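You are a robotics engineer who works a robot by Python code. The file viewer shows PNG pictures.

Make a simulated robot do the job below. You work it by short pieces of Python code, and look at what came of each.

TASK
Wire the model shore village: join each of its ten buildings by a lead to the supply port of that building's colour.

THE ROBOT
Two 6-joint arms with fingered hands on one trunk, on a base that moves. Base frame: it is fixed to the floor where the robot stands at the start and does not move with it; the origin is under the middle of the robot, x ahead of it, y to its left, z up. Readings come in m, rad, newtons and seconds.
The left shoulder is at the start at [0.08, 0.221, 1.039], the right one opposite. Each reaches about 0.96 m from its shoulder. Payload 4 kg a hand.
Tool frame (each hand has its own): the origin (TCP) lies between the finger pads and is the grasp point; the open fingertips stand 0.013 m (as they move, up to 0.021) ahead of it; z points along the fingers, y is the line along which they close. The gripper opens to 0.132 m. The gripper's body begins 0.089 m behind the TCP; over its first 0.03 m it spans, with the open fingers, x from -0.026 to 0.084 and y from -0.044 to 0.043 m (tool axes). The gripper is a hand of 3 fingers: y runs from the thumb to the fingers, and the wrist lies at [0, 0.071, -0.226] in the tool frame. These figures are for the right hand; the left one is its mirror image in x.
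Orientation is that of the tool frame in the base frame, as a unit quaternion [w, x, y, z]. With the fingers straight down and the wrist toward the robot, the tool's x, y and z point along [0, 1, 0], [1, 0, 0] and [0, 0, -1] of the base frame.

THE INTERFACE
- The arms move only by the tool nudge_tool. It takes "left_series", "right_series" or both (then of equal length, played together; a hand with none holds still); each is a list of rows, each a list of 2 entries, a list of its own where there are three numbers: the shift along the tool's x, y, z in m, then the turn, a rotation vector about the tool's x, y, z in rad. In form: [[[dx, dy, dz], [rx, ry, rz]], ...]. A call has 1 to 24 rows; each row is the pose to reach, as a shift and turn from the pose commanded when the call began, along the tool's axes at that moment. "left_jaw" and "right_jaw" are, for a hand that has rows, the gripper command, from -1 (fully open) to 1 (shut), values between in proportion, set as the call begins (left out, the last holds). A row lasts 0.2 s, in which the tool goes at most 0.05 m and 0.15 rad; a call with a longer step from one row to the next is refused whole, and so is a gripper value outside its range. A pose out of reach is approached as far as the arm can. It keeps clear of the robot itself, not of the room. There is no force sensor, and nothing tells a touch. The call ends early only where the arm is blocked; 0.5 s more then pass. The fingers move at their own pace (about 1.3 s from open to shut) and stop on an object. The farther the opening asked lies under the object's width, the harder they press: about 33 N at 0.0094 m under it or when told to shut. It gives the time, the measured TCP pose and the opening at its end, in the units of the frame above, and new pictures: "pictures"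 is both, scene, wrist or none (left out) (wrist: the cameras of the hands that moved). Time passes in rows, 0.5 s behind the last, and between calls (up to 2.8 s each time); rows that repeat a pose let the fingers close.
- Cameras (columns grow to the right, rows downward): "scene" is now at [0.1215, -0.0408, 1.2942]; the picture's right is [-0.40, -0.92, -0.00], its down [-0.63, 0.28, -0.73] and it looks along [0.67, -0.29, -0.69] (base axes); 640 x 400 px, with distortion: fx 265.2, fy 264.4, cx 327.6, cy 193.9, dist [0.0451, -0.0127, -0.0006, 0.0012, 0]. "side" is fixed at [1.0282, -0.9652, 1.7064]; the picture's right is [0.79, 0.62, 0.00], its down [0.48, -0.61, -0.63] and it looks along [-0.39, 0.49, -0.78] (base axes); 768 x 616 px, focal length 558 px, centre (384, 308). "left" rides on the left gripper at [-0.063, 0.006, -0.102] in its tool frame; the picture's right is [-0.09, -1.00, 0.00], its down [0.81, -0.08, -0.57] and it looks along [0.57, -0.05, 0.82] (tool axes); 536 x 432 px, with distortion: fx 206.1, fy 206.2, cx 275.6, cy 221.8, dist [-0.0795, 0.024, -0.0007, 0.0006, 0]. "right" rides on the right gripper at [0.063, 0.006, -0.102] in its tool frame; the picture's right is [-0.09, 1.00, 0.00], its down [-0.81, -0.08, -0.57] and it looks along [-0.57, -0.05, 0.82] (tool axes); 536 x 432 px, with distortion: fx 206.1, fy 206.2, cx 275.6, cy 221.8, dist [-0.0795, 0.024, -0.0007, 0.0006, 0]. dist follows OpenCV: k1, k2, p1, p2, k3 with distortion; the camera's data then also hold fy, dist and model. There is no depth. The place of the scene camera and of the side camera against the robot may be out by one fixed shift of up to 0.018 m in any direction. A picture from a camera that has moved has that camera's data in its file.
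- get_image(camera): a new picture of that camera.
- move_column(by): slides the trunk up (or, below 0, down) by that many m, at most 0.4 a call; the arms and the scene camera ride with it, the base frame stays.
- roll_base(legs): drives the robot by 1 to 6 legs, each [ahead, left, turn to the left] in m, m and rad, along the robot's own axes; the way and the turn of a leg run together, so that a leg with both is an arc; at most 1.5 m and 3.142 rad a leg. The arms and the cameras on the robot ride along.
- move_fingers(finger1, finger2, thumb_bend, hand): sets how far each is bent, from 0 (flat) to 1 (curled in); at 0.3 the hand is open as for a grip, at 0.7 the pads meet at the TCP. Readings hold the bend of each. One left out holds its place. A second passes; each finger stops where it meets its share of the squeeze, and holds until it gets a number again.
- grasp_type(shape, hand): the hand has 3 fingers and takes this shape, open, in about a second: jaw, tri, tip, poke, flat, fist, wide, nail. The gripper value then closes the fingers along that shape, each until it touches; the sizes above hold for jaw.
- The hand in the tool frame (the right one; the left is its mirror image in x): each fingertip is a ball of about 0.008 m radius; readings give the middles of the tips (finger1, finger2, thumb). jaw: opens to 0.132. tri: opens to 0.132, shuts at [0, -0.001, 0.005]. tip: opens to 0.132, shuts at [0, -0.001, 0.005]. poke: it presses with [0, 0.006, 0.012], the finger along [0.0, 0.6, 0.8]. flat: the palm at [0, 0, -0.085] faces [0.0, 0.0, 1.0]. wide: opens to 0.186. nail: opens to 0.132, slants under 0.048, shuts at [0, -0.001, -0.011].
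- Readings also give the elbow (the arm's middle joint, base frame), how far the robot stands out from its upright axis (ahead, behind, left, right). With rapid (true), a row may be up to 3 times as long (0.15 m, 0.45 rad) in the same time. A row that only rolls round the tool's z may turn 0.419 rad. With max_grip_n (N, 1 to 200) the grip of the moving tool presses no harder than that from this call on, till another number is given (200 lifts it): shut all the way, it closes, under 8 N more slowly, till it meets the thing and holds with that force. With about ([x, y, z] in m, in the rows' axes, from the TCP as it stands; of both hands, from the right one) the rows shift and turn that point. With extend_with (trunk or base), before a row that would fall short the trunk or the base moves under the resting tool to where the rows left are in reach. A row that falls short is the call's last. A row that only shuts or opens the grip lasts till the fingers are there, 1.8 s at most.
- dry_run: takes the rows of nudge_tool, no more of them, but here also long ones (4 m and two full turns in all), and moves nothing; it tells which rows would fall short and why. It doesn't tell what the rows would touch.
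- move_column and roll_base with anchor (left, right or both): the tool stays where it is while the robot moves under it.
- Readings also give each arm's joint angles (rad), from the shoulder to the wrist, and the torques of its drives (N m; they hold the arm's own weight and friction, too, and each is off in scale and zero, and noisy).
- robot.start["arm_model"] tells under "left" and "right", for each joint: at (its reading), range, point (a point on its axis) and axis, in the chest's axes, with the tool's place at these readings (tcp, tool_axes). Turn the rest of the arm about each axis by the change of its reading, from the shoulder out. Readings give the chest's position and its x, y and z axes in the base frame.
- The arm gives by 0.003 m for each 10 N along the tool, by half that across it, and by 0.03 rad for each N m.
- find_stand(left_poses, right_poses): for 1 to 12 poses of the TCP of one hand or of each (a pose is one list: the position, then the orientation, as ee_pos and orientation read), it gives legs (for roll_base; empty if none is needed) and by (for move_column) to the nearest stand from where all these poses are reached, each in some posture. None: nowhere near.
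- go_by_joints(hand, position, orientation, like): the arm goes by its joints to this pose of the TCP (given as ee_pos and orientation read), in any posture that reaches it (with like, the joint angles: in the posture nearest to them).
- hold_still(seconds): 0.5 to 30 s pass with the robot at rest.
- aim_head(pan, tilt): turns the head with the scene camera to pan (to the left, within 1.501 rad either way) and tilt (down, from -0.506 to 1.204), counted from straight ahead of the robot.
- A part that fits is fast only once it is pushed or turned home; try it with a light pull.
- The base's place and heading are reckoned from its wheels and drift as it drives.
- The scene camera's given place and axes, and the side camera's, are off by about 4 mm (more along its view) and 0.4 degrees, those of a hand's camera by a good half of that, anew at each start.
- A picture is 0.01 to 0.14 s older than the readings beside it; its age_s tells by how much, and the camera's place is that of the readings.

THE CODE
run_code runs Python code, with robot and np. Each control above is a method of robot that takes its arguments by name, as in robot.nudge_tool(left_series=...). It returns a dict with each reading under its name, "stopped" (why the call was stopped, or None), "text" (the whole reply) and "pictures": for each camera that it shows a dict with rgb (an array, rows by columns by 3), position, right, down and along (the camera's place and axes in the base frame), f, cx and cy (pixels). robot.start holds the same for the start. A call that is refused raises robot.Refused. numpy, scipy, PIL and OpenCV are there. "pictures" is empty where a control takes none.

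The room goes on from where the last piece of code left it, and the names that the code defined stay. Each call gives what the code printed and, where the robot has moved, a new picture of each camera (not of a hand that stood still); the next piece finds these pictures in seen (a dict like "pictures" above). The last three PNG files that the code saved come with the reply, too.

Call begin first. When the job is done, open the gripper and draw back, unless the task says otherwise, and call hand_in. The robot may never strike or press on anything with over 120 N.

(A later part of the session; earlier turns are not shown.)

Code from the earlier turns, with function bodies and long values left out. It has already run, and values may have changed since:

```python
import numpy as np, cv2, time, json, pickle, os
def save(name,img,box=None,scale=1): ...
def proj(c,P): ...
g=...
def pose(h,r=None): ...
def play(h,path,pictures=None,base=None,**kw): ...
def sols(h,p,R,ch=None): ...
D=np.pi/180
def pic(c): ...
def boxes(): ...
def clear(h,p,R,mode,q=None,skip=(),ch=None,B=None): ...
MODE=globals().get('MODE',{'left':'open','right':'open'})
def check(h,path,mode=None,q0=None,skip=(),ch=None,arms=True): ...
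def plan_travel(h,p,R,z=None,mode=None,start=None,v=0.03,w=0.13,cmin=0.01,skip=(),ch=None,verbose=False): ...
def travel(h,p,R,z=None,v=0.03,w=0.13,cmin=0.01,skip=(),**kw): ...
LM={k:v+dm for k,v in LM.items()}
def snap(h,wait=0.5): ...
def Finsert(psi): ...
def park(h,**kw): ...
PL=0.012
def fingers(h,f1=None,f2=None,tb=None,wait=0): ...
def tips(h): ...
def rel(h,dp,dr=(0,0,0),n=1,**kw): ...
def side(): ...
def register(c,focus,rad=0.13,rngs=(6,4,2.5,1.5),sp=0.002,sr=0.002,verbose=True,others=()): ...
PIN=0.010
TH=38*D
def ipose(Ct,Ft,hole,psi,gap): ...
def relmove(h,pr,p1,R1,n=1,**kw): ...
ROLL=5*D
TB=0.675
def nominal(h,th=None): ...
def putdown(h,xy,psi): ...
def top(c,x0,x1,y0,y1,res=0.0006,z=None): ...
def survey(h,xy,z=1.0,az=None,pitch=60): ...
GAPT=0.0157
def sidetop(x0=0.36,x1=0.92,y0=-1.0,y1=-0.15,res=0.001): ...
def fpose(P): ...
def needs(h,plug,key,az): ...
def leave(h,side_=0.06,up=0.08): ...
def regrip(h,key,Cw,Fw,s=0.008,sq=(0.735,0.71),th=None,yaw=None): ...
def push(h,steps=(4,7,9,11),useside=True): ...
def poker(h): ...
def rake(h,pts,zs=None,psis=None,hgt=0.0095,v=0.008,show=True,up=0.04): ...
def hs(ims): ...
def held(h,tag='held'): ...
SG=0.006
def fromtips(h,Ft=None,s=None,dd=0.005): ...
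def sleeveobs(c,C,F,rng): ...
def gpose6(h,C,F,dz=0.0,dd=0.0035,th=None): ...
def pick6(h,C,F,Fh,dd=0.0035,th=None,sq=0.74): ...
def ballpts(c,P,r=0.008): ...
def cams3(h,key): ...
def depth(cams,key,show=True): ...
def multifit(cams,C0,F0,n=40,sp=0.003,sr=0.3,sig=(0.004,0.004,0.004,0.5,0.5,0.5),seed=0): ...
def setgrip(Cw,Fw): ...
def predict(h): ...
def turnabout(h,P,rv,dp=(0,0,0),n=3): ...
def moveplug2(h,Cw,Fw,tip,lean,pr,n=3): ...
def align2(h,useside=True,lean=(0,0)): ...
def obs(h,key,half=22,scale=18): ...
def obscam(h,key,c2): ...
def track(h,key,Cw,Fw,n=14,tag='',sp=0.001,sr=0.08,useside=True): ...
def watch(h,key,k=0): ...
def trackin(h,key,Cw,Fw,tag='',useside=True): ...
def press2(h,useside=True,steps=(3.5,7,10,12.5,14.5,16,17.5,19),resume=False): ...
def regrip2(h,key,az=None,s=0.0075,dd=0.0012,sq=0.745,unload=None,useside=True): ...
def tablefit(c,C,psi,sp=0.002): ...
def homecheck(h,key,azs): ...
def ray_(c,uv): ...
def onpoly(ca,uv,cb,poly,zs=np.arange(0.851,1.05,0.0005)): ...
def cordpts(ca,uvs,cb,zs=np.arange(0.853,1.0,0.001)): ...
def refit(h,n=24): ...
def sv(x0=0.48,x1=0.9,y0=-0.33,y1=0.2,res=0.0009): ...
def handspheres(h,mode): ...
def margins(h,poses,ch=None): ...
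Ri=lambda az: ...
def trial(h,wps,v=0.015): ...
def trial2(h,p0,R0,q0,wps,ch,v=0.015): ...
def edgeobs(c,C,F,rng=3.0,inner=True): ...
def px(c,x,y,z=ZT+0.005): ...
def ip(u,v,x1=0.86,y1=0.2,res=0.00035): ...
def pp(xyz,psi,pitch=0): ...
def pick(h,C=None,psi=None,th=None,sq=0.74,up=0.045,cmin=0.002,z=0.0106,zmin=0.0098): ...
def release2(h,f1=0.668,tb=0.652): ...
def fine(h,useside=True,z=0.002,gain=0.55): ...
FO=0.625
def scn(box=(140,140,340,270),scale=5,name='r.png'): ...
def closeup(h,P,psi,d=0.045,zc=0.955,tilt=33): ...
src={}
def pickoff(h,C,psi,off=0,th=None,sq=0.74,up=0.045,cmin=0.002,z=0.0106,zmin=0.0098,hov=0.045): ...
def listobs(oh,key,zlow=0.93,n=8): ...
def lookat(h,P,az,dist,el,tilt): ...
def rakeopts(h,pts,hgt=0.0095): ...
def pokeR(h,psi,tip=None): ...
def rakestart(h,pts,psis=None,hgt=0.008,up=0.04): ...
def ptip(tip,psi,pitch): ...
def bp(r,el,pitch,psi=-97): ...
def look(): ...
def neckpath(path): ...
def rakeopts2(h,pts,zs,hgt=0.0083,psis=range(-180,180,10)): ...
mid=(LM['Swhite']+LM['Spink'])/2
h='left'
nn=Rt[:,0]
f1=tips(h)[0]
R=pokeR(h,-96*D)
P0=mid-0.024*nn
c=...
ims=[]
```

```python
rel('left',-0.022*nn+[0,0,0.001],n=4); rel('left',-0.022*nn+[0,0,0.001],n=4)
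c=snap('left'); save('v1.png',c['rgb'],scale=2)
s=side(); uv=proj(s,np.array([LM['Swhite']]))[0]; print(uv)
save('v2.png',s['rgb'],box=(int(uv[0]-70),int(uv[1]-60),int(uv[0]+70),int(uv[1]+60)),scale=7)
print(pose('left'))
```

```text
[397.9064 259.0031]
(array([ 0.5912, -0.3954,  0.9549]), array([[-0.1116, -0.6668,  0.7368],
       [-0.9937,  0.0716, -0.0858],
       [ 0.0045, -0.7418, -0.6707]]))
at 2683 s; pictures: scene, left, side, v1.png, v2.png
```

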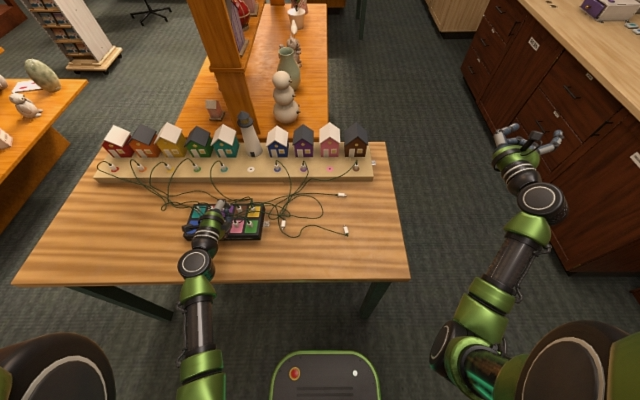

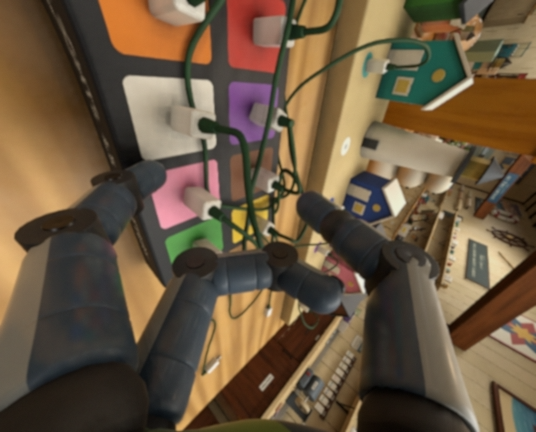

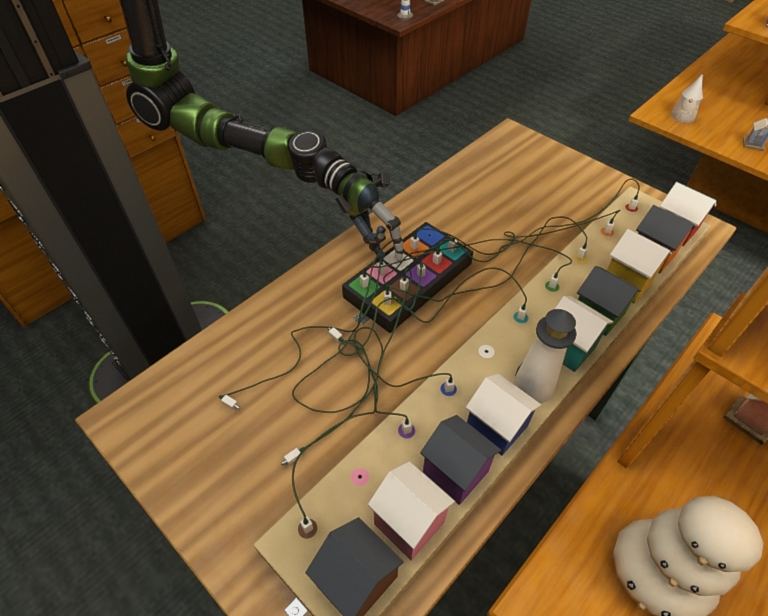

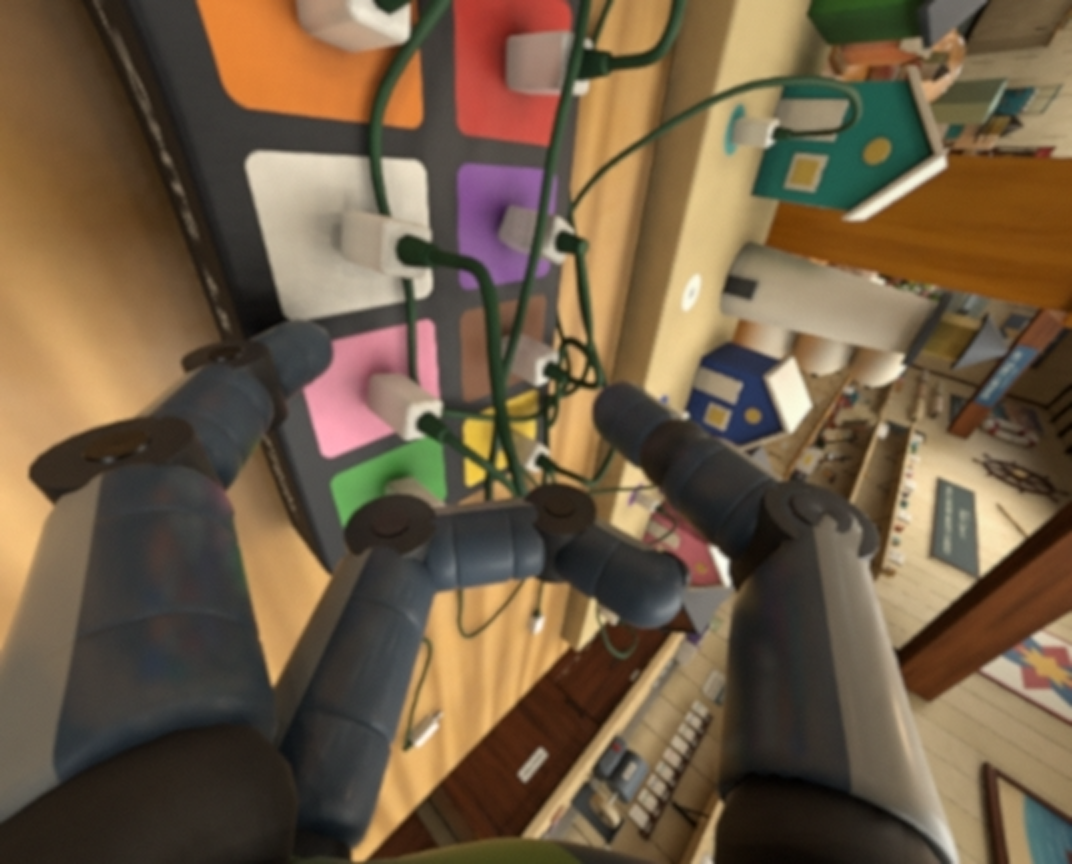

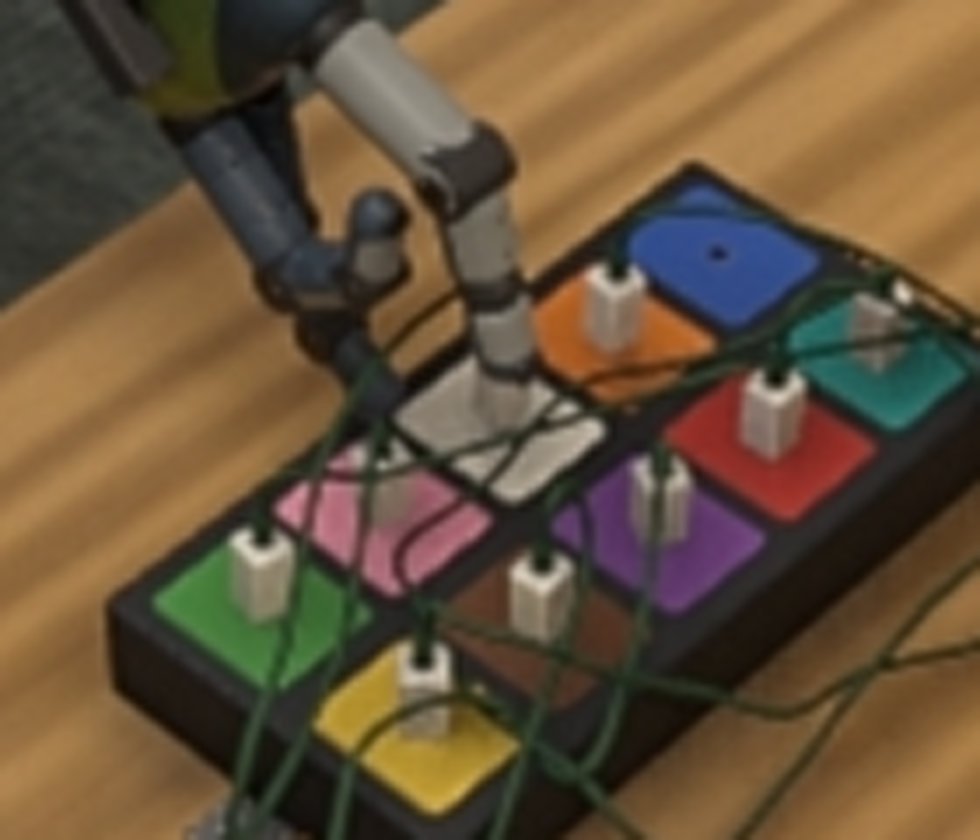

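```python
rel('left',-0.01*nn+[0,0,0.03],n=4); rel('left',[-0.02,0.0,0.07],n=5)
print(pose('left')[0])
import types
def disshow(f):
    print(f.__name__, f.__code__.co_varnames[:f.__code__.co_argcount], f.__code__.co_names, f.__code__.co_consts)
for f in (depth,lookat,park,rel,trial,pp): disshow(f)
```

```text
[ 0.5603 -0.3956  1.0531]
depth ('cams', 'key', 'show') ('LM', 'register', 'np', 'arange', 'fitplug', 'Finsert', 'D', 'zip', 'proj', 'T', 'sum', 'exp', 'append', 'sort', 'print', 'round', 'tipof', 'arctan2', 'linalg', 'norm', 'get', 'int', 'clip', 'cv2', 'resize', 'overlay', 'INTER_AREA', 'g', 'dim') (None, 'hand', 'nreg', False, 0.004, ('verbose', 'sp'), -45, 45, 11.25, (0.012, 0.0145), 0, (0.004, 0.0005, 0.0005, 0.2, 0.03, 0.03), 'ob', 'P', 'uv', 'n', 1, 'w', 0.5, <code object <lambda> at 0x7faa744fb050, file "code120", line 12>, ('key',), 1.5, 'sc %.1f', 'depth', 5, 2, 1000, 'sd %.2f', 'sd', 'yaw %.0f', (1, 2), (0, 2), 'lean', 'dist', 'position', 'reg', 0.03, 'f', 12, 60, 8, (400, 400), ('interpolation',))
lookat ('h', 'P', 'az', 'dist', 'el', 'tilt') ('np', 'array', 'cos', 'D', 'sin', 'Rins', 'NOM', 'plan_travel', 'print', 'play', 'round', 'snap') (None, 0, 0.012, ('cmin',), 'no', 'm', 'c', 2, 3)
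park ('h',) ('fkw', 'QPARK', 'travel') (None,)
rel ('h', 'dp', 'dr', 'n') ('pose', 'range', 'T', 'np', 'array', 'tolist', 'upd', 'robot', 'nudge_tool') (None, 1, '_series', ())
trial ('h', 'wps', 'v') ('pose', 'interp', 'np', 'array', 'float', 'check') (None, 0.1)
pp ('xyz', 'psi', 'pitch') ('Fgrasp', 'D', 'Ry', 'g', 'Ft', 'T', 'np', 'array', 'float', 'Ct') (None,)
at 2686 s; pictures: scene, left, side
```

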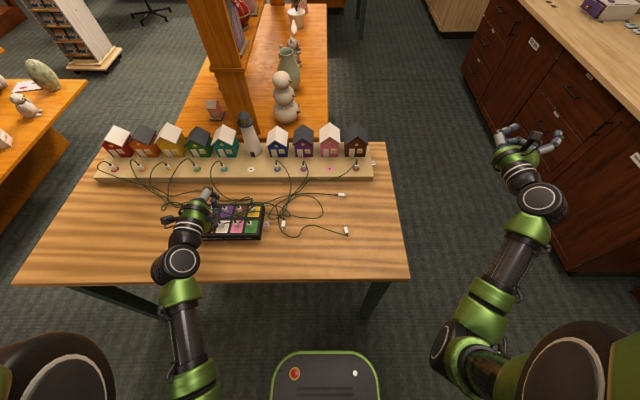

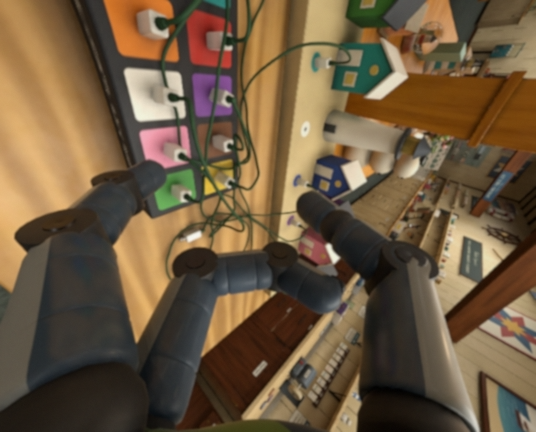

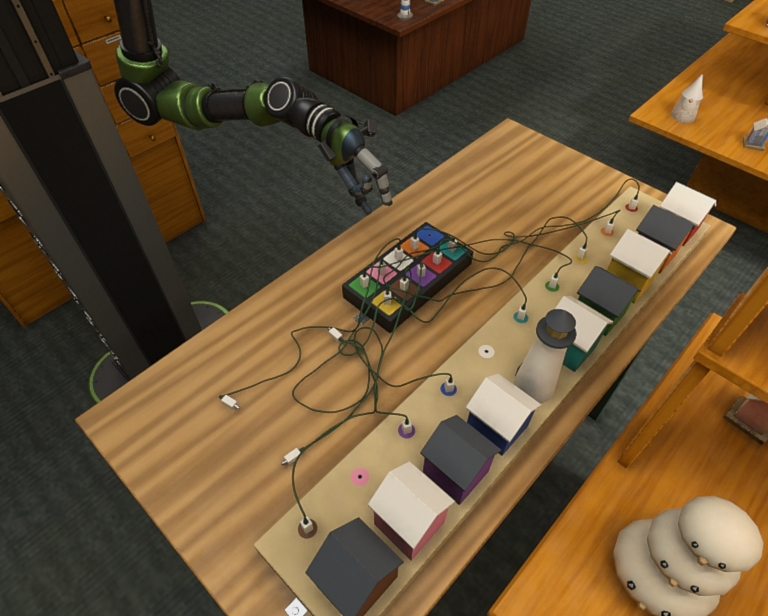

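```python
h='left'; key='Swhite'; g.key=key
fingers(h,FO+0.01,None,TB)
print(tips(h)*1000, g.r[h+'_bend'], MODE)
Ct,Ft=nominal(h)
for az in (-18,-14,-10,-6):
    p,R=ipose(Ct,Ft,LM[key],az*D,-0.0092); print(az,[round(m,2) for m,q in sols(h,p,R) if q[5]<0],clear(h,p,R,'pinch',skip=(key,)),clear(h,p,R,'pinch',skip=('supply','base',key)))
p,R=ipose(Ct,Ft,LM[key],-12*D,-0.0054)
pre=p+[-0.025,0.005,0.035]
path,k=plan_travel(h,pre,R,cmin=0.005); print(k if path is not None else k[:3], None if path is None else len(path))
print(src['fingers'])
```

```text
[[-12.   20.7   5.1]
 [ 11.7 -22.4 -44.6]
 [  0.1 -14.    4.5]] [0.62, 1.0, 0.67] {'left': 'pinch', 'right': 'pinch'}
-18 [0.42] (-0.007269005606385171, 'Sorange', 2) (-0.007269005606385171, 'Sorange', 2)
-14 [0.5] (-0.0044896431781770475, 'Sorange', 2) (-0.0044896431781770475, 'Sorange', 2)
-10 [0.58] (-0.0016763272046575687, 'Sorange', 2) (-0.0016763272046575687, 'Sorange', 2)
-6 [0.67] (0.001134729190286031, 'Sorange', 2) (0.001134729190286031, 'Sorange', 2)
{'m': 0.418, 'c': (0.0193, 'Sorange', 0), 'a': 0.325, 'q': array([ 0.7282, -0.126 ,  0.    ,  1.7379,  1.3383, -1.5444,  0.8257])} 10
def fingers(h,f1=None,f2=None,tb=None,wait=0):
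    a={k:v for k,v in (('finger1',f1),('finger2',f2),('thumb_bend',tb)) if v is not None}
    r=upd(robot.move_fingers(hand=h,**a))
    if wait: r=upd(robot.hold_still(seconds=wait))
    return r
at 2687 s; pictures: scene, left, side
```

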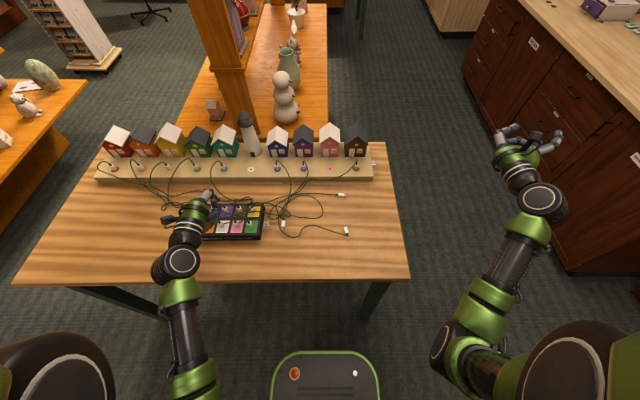

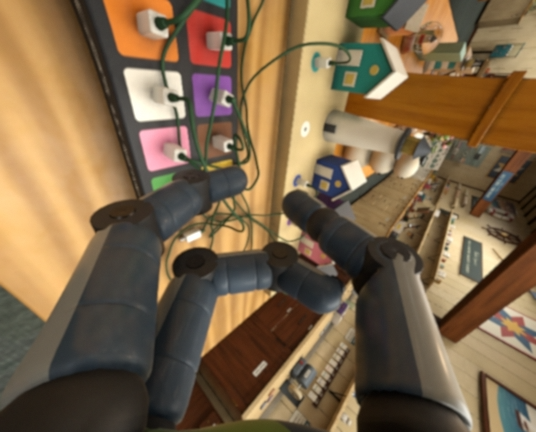

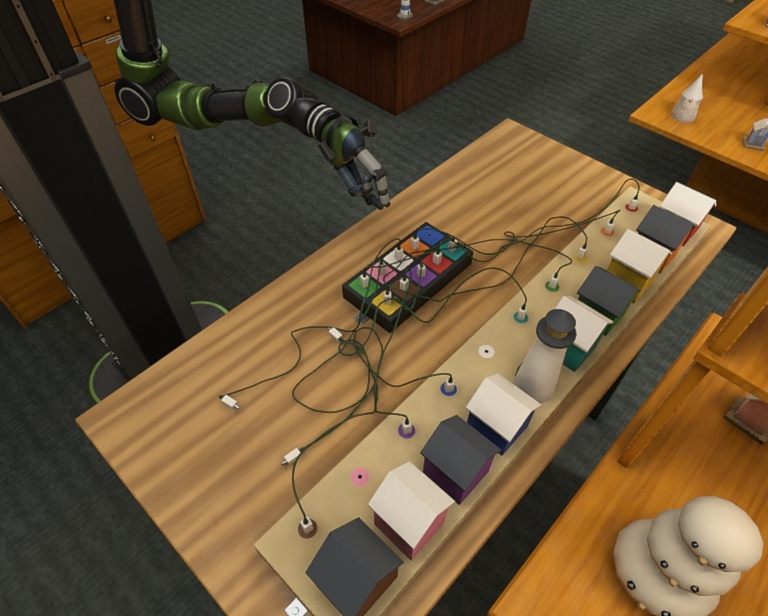

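```python
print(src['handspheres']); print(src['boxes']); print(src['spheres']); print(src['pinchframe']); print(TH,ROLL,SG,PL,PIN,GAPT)
print([ (n,np.round(lo,3),np.round(hi,3)) for n,lo,hi in boxes() if n in ('Sorange','Swhite','Spink','supply')])
```

```text
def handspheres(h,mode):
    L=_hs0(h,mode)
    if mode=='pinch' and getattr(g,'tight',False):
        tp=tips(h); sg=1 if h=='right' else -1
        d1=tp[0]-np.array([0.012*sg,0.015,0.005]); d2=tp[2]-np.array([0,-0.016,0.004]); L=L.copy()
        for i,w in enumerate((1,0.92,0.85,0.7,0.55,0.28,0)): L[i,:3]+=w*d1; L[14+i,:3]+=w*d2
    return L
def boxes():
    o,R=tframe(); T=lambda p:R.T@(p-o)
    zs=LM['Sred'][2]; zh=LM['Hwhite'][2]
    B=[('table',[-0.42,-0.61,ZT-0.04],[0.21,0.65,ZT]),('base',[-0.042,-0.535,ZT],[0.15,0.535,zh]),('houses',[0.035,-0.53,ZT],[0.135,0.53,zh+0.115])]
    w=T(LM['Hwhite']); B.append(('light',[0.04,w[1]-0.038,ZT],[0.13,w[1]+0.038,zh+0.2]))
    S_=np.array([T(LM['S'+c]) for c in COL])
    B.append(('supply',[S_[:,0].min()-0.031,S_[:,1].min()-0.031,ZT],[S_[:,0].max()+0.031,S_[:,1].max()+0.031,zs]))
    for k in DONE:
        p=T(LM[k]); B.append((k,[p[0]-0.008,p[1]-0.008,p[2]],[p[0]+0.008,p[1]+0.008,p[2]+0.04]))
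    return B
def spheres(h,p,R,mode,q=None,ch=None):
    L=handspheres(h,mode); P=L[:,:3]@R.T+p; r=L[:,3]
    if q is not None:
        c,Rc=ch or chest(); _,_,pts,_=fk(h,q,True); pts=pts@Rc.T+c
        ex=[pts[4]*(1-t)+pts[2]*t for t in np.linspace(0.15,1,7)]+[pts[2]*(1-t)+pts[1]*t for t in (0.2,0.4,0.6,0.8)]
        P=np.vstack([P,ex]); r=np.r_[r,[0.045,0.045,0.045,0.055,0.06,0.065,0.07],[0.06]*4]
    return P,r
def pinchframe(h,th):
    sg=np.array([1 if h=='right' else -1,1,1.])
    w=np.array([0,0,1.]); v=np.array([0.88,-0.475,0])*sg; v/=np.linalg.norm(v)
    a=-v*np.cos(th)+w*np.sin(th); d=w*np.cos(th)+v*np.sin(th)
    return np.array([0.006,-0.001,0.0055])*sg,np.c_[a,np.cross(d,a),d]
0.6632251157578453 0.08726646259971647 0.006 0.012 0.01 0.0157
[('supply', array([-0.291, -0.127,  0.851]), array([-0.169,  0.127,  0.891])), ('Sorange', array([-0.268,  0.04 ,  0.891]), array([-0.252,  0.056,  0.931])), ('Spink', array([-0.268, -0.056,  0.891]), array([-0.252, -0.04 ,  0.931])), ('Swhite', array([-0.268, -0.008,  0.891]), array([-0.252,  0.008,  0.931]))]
at 2687 s; pictures: none, as the robot has not moved
```

```python
L=handspheres('left','pinch'); print((L[:21]*1000).round(1))
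Ct,Ft=nominal(h); H=LM[key]
ee=np.array([-nn[1],nn[0],0])  # west
for az in (-6,-10):
    p,R=ipose(Ct,Ft,H,az*D,-0.0054); P=L[:,:3]@R.T+p-H
    print(az); print(np.c_[P@nn,P@ee,P[:,2],L[:,3]][[0,1,2,3,4,5,6,14,15,16,17,18,19]].__mul__(1000).round(1))
```

```text
[[-12.   20.7   5.1   8. ]
 [-12.   26.7  -0.4   8.5]
 [-12.   32.8  -5.9   9. ]
 [-12.   41.  -17.9  10.5]
 [-12.   49.1 -29.9  12. ]
 [-12.   42.1 -60.   13. ]
 [-12.   35.  -90.   14. ]
 [ 12.  -22.  -44.    8. ]
 [ 12.  -13.5 -38.5   8.5]
 [ 12.   -5.  -33.    9. ]
 [ 12.    8.5 -34.   10.5]
 [ 12.   22.  -35.   12. ]
 [ 12.   28.5 -62.5  13. ]
 [ 12.   35.  -90.   14. ]
 [  0.1 -14.    4.5   8. ]
 [  0.1 -20.2  -1.5   8.5]
 [  0.1 -26.3  -7.6   9. ]
 [  0.1 -35.6 -18.6  10.5]
 [  0.1 -44.9 -29.7  12. ]
 [  0.  -39.9 -59.9  13. ]
 [  0.  -35.  -90.   14. ]]
-6
[[ -6.   24.7  17.1   8. ]
 [-11.7  30.5  18.3   8.5]
 [-17.4  36.4  19.4   9. ]
 [-28.6  44.5  23.7  10.5]
 [-39.9  52.5  28.1  12. ]
 [-61.9  48.1  49.2  13. ]
 [-83.9  43.6  70.3  14. ]
 [ -5.8 -11.7  22.1   8. ]
 [ -9.2 -16.8  28.1   8.5]
 [-12.6 -22.   34.2   9. ]
 [-19.2 -29.7  44.5  10.5]
 [-25.8 -37.3  54.8  12. ]
 [-50.6 -31.   71.5  13. ]]
-10
[[ -4.3  25.1  17.1   8. ]
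 [ -9.5  31.3  18.3   8.5]
 [-14.8  37.5  19.4   9. ]
 [-25.5  46.3  23.7  10.5]
 [-36.1  55.2  28.1  12. ]
 [-58.4  52.3  49.2  13. ]
 [-80.7  49.3  70.3  14. ]
 [ -6.6 -11.2  22.1   8. ]
 [-10.3 -16.2  28.1   8.5]
 [-14.1 -21.1  34.2   9. ]
 [-21.2 -28.2  44.5  10.5]
 [-28.4 -35.4  54.8  12. ]
 [-52.6 -27.4  71.5  13. ]]
at 2687 s; pictures: none, as the robot has not moved
```

```python
az=-7*D; g.az=az
fingers(h,0.65,None,0.66); print(tips(h)*1000)
p,R=ipose(Ct,Ft,H,az,-0.0054); g.pin=(p,R)
pre=p+[-0.03,0.004,0.015]
path,k=plan_travel(h,pre,R,cmin=0.005); print(k if path is not None else k[:3], None if path is None else len(path))
play(h,path)
O=listobs('right',key,0.89,10)
```

```text
[[-11.2  16.2   5. ]
 [ 11.7 -22.4 -44.6]
 [ -0.7 -15.8   4.2]]
{'m': 0.424, 'c': (0.02, 'Swhite', 14), 'a': 0.325, 'q': array([ 0.7099, -0.1794,  0.    ,  1.7299,  1.3402, -1.4276,  0.7903])} 9
0 5.7 {'daz': 80, 'el': 25, 'dist': 0.25, 'fam': 'i', 't': 10, 'dy': 0, 'm': 0.98, 'a': 0.065, 'cl': (0.029833684875071563, 'supply', 0)} cam [ 0.431 -0.529  0.997] low [ 0.391 -0.672  0.955] 0.895
1 5.8 {'daz': 80, 'el': 25, 'dist': 0.25, 'fam': 'i', 't': 10, 'dy': 30, 'm': 0.42, 'a': 0.045, 'cl': (0.038004915008983856, 'supply', 4)} cam [ 0.431 -0.529  0.997] low [ 0.468 -0.673  0.955] 0.895
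2 5.8 {'daz': 80, 'el': 32, 'dist': 0.25, 'fam': 'i', 't': 30, 'dy': 0, 'm': 0.9, 'a': 0.081, 'cl': (0.03305590345417711, 'supply', 0)} cam [ 0.44  -0.519  1.024] low [ 0.458 -0.454  0.914] 0.906
3 5.8 {'daz': 80, 'el': 25, 'dist': 0.25, 'fam': 'i', 't': 10, 'dy': -30, 'm': 0.91, 'a': 0.068, 'cl': (0.02740047122949013, 'supply', 14)} cam [ 0.431 -0.529  0.997] low [ 0.325 -0.633  0.955] 0.895
4 5.9 {'daz': 95, 'el': 25, 'dist': 0.25, 'fam': 'i', 't': 10, 'dy': 0, 'm': 0.58, 'a': 0.072, 'cl': (0.028113589159100366, 'Sgreen', 0)} cam [ 0.48  -0.563  0.997] low [ 0.479 -0.71   0.955] 0.895
5 5.9 {'daz': 80, 'el': 32, 'dist': 0.25, 'fam': 'i', 't': 30, 'dy': -30, 'm': 1.02, 'a': 0.074, 'cl': (0.046037880199599465, 'supply', 14)} cam [ 0.44  -0.519  1.024] low [ 0.488 -0.472  0.914] 0.906
6 6.0 {'daz': 80, 'el': 32, 'dist': 0.25, 'fam': 'i', 't': 10, 'dy': 0, 'm': 0.99, 'a': 0.039, 'cl': (0.025306596925597558, 'Sgreen', 0)} cam [ 0.44  -0.519  1.024] low [ 0.401 -0.661  0.982] 0.922
7 6.0 {'daz': 80, 'el': 32, 'dist': 0.25, 'fam': 'i', 't': 30, 'dy': 30, 'm': 0.36, 'a': 0.061, 'cl': (0.035118330244276484, 'supply', 0)} cam [ 0.44  -0.519  1.024] low [ 0.424 -0.454  0.914] 0.906
8 6.1 {'daz': 95, 'el': 32, 'dist': 0.25, 'fam': 'i', 't': 30, 'dy': 0, 'm': 0.53, 'a': 0.089, 'cl': (0.035226624238979785, 'supply', 0)} cam [ 0.486 -0.55   1.024] low [ 0.487 -0.483  0.914] 0.906
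9 6.1 {'daz': 65, 'el': 25, 'dist': 0.25, 'fam': 'i', 't': 10, 'dy': 30, 'm': 0.81, 'a': 0.038, 'cl': (0.04407155696968529, 'table', 27)} cam [ 0.392 -0.485  0.997] low [ 0.391 -0.633  0.955] 0.895
at 2690 s; pictures: scene, left, side
```

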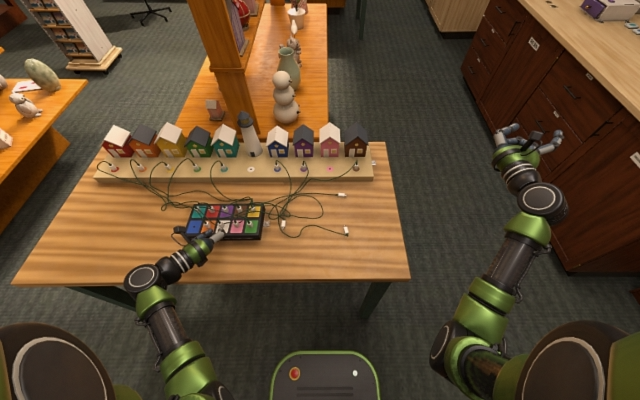

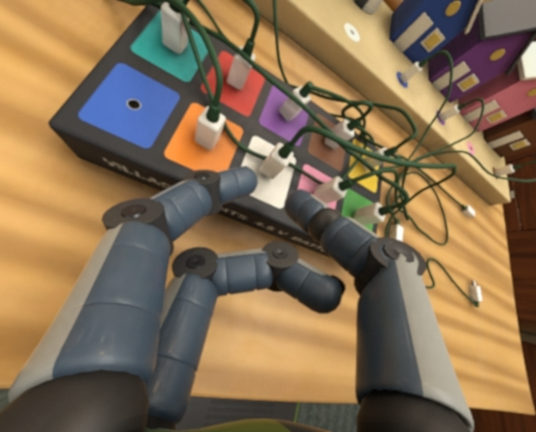

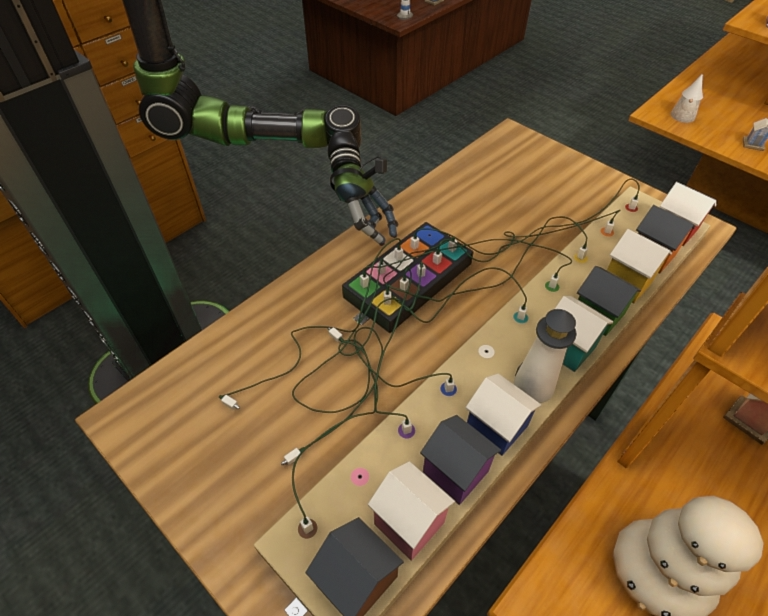

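```python
print(g.r['right_bend'])
fingers('right',FO,None,TB)
O=listobs('right',key,0.89,4)
path,k=plan_travel('right',*O[2],cmin=0.02); print(k if path is not None else k[:3], None if path is None else len(path))
play('right',path)
c=snap('right'); depth([c],key)
uv=proj(c,np.array([H]))[0]
save('v1.png',c['rgb'],box=(int(uv[0]-50),int(uv[1]-50),int(uv[0]+50),int(uv[1]+35)),scale=9)
```

```text
[0.36, 1.0, 0.62]
0 5.7 {'daz': 80, 'el': 25, 'dist': 0.25, 'fam': 'i', 't': 10, 'dy': 0, 'm': 0.98, 'a': 0.064, 'cl': (0.036866279882354254, 'supply', 2)} cam [ 0.431 -0.53   0.997] low [ 0.392 -0.672  0.955] 0.895
1 5.7 {'daz': 95, 'el': 32, 'dist': 0.21, 'fam': 'd', 't': 50, 'dy': -30, 'm': 0.83, 'a': 0.037, 'cl': (0.035840089315329525, 'Sgreen', 0)} cam [ 0.501 -0.519  1.002] low [ 0.59  -0.441  0.973] 0.965
2 5.8 {'daz': 80, 'el': 25, 'dist': 0.25, 'fam': 'i', 't': 10, 'dy': 30, 'm': 0.42, 'a': 0.06, 'cl': (0.04407155696968529, 'table', 27)} cam [ 0.431 -0.53   0.997] low [ 0.468 -0.673  0.955] 0.895
3 5.8 {'daz': 80, 'el': 32, 'dist': 0.25, 'fam': 'i', 't': 30, 'dy': 0, 'm': 0.9, 'a': 0.078, 'cl': (0.042924090494660415, 'supply', 0)} cam [ 0.44  -0.519  1.024] low [ 0.465 -0.46   0.914] 0.906
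{'m': 0.416, 'c': (0.0441, 'table', 27), 'a': 0.06, 'q': array([-0.5447,  0.3266,  0.    ,  0.8665,  1.4194, -1.5909, -0.2723])} 29
Swhite sc 40.2 depth [-5.3, -5.3, -5.3, -5.3, -5.3] sd 0.24 yaw -16 lean [ 0.2 -3. ] dist [0.25] reg [156]
at 2700 s; pictures: scene, right, side, v1.png
```

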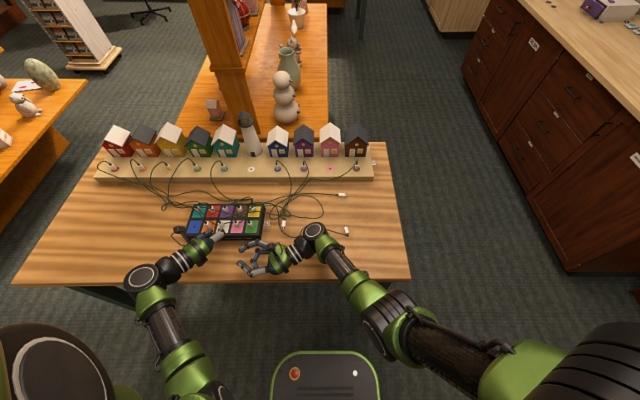

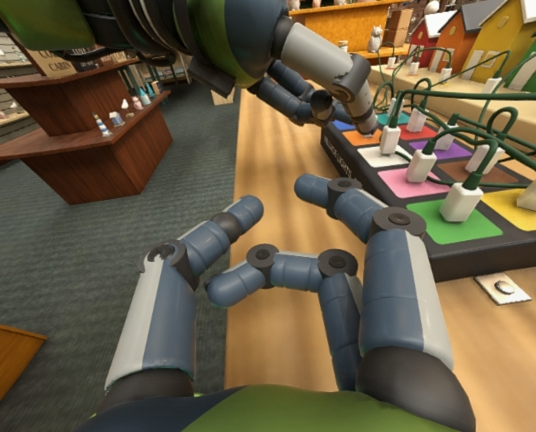

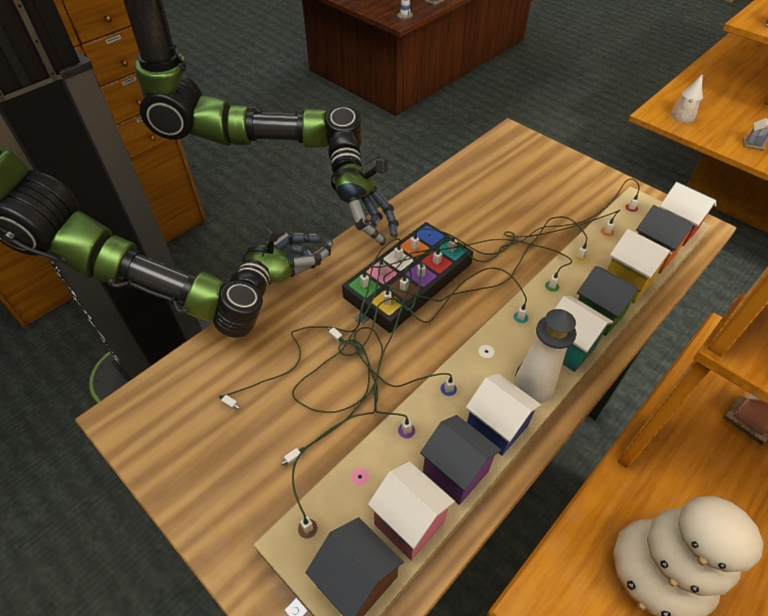

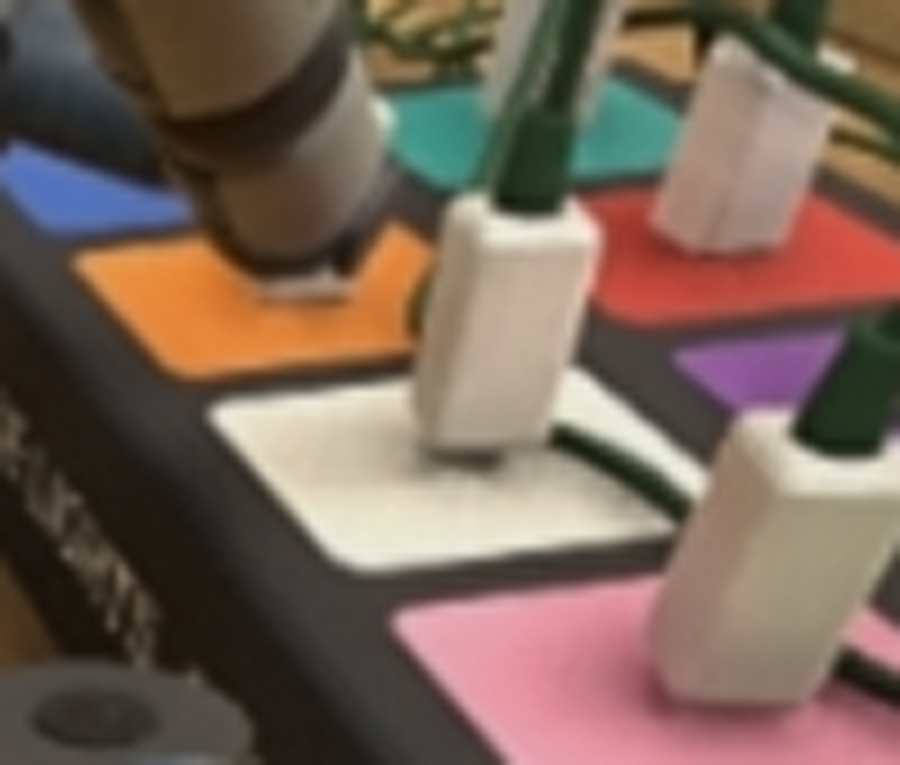

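```python
cr=register(snap('right'),key,verbose=False); cl=register(snap('left'),key,verbose=False); s=side()
ims=[]
for c_ in (cr,cl,s):
    ims.append(top(c_,H[0]-0.03,H[0]+0.04,H[1]-0.05,H[1]+0.05,0.00016,0.8926))
save('v1.png',hs(ims)); print(H)
```

```text
[ 0.581  -0.36    0.8911]
at 2701 s; pictures: scene, side, v1.png
```

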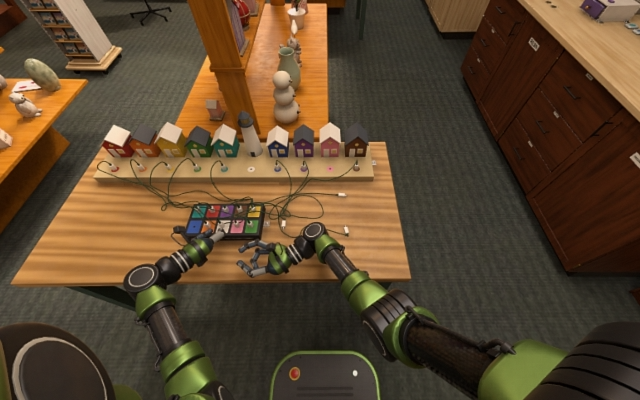

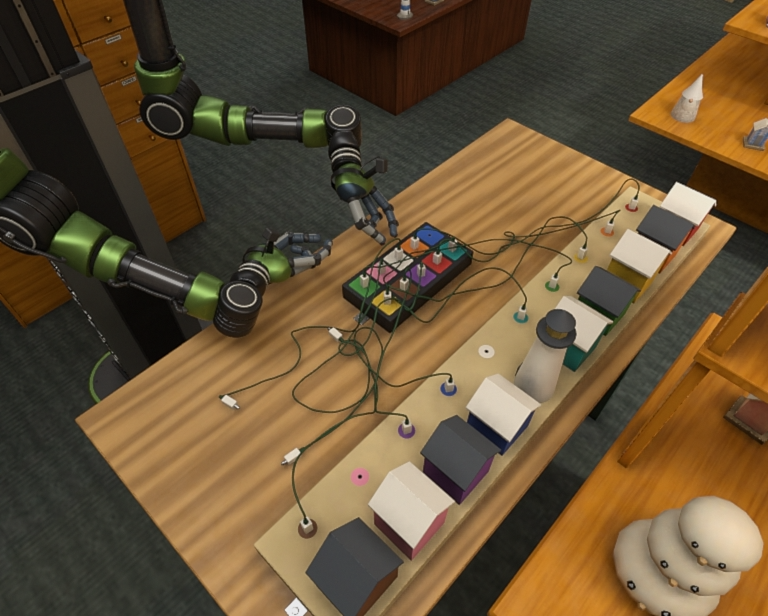

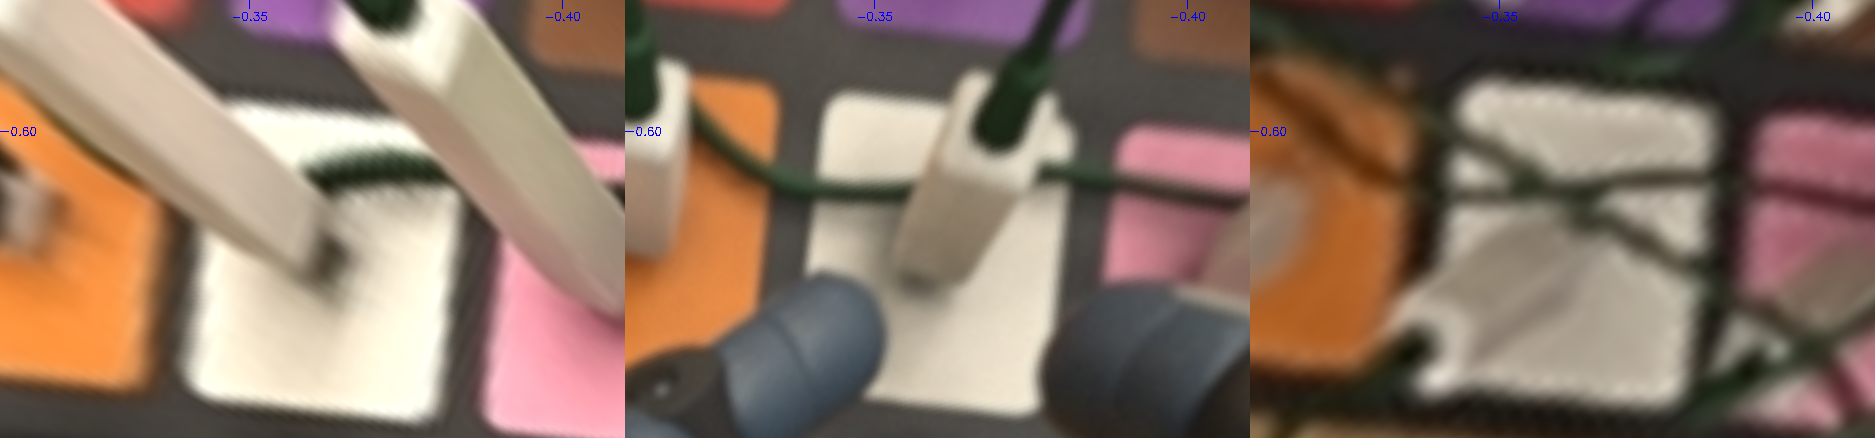

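```python
g.useobs=True
Fw=Finsert(-16*D); Cw=H+[0,0,-0.0053]-Fw[:,0]*(PL+PIN)
Cw,Fw=trackin(h,key,Cw,Fw,tag='loose',useside=False)
F=Finsert(az); R=F@Ft.T; sb=-1
P=lambda b_,s=0.0075,dd=0.0012:np.array([H[0],H[1],Cw[2]])+F@[-s,sb*b_,-dd]
th=tips(h)[2]
ptar=P(0.0165)-R@th
# first 12 mm behind
relmove(h,g.c2['pose'],ptar-0.014*F[:,2]+[0,0,0.002],R,n=4)
Cw,Fw=trackin(h,key,Cw,Fw,tag='near',useside=False); save('m.png',g.im)
```

```text
loose sc 61 n6 tip [ 0.4  0.5 -5.8] lean [ 0.5 -1.8] yaw -17 tips [[-19.2, 13.7, -36.7], [-23.3, -19.2, -30.9]] hz 36.9 gap 33.7 tq [8.  8.7]
near sc 32 n6 tip [ 0.2  0.6 -6. ] lean [-0.  -1.5] yaw -17 tips [[-4.9, 12.7, -17.6], [-9.2, -20.2, -11.6]] hz 23.0 gap 33.7 tq [8.9 8.6]
at 2704 s; pictures: scene, left, side, m.png
```

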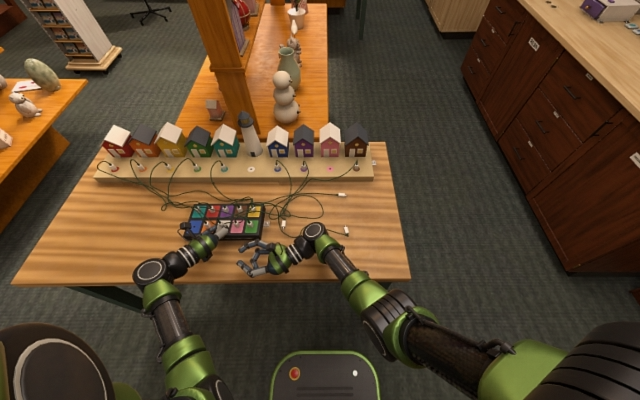

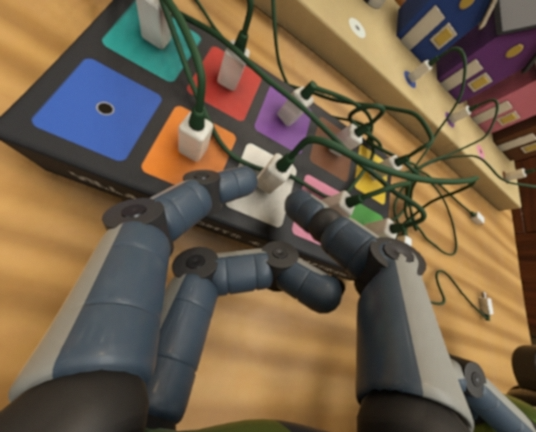

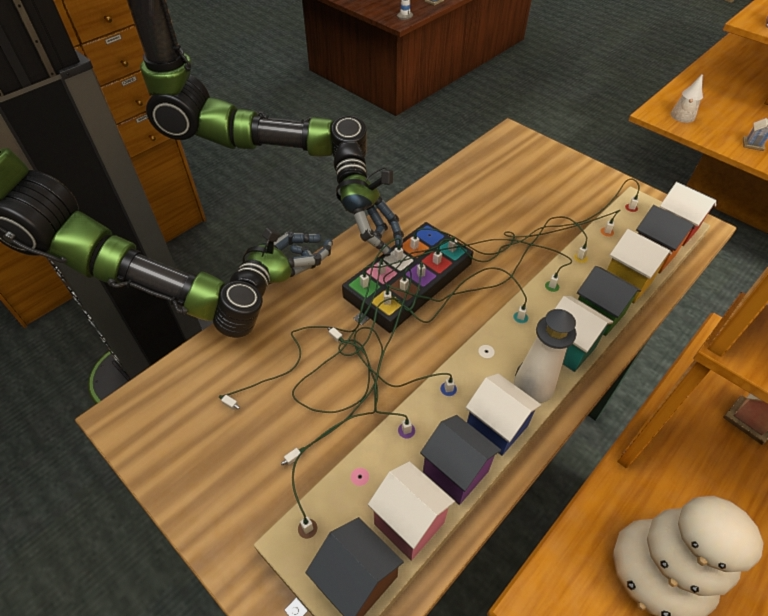

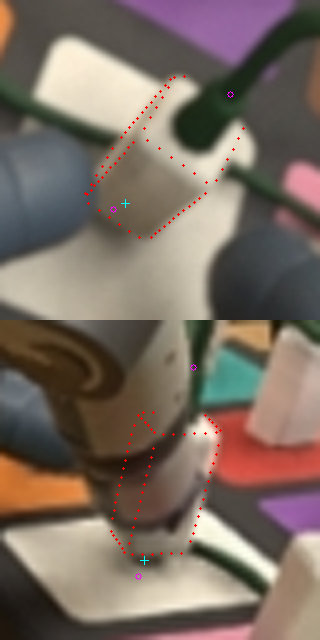

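```python
fingers(h,0.64,None,0.66)
c2=register(snap(h),key,verbose=False); pp_,RR=c2['pose']
rel(h,P(0.0165)-(pp_+RR@tips(h)[2]),n=4); fingers(h,0.635,None,TB)
for it in range(3):
    c2=register(snap(h),key,verbose=False); pp_,RR=c2['pose']; e=P(0.0137 if it else 0.0147)-(pp_+RR@tips(h)[2]); print('thumb err',(F.T@e*1000).round(1))
    if it and np.linalg.norm(e)<0.0008: break
    rel(h,e,n=2)
fingers(h,0.75,None,None,wait=0.5); g.key=key; g.az=az
Cw,Fw=trackin(h,key,Cw,Finsert(-12*D),tag='regrip',useside=False); setgrip(Cw,Fw); g.z0=g.hz-g.err[2]; g.pressed=-g.err[2]*1000; g.dz=g.err[2]*1000; save('m.png',g.im)
```

```text
thumb err [-1.2  1.6  0.3]
thumb err [0.6 1.  0.4]
thumb err [-0.  -1.2  0.4]
regrip sc 21 n6 tip [-0.3  0.1 -5.3] lean [-0.6  5. ] yaw -10 tips [[-6.4, 11.8, -1.7], [-8.2, -13.5, -1.1]] hz 23.9 gap 25.4 tq [10.5 10. ]
at 2714 s; pictures: scene, left, side, m.png
```

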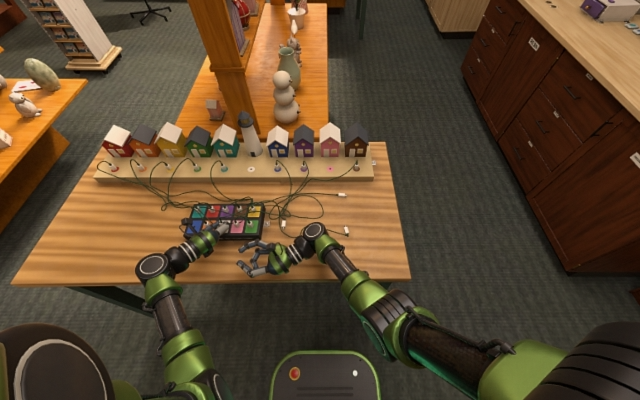

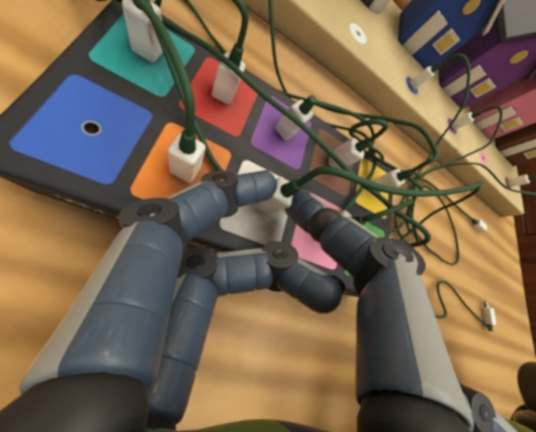

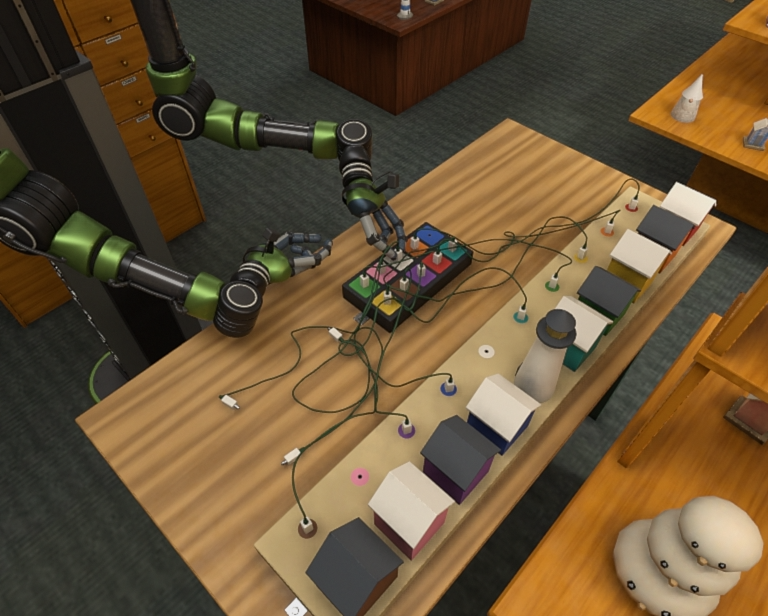

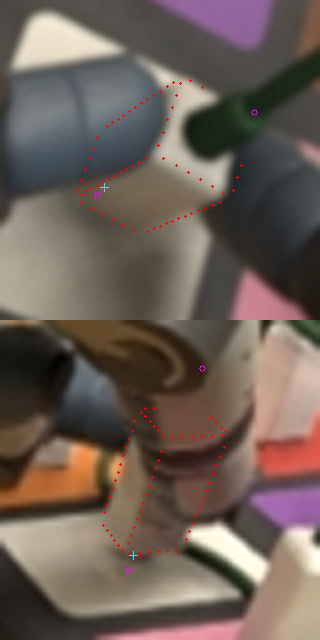

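```python
rel(h,[0.0,0.0018,0],n=2)
Cw,Fw=trackin(h,key,Cw,Finsert(-10*D),tag='upright',useside=False); setgrip(Cw,Fw); g.z0=g.hz-g.err[2]; g.pressed=-g.err[2]*1000; g.dz=g.err[2]*1000
ok=press2(h,useside=False,resume=True,steps=(8,10.5,12.5,14.5,16)); print(ok,g.pressed,g.dz)
```

```text
upright sc 19 n6 tip [-0.4  0.1 -5. ] lean [-0.9  3.9] yaw -8 tips [[-6.1, 11.9, -1.2], [-7.4, -13.4, -1.5]] hz 23.7 gap 25.4 tq [10.6  9. ]
 8.0 sc 20 n6 tip [-0.4  0.1 -5.2] lean [-1.1  4.6] yaw -5 tips [[-6.7, 11.6, -1.3], [-5.9, -11.7, -0.5]] hz 23.0 gap 23.4 tq [7.8 7.6]
10.5 sc 20 n6 tip [-0.4  0.2 -5.2] lean [-0.7  4.3] yaw -6 tips [[-6.3, 11.6, -1.3], [-5.3, -11.7, -0.1]] hz 22.5 gap 23.4 tq [5.9 5. ]
12.5 sc 18 n6 tip [-0.2  0.2 -6. ] lean [-0.6  3.7] yaw -6 tips [[-5.8, 11.8, -0.8], [-5.1, -12.9, -1.5]] hz 21.4 gap 24.7 tq [6.1 4.8]
14.5 sc 21 n6 tip [ 0.1  0.3 -6.4] lean [0.9 6. ] yaw -6 tips [[-4.7, 12.6, -0.9], [-3.8, -13.5, 1.5]] hz 19.7 gap 26.3 tq [6.  4.7]
16.0 sc 18 n6 tip [ 0.3  0.3 -6.3] lean [2.1 1.8] yaw -11 tips [[-4.0, 11.1, -0.5], [-1.7, -13.6, 0.4]] hz 18.4 gap 24.9 tq [5.  3.3]
False 16 -10.26302207749341
at 2722 s; pictures: scene, left, side, m.png
```

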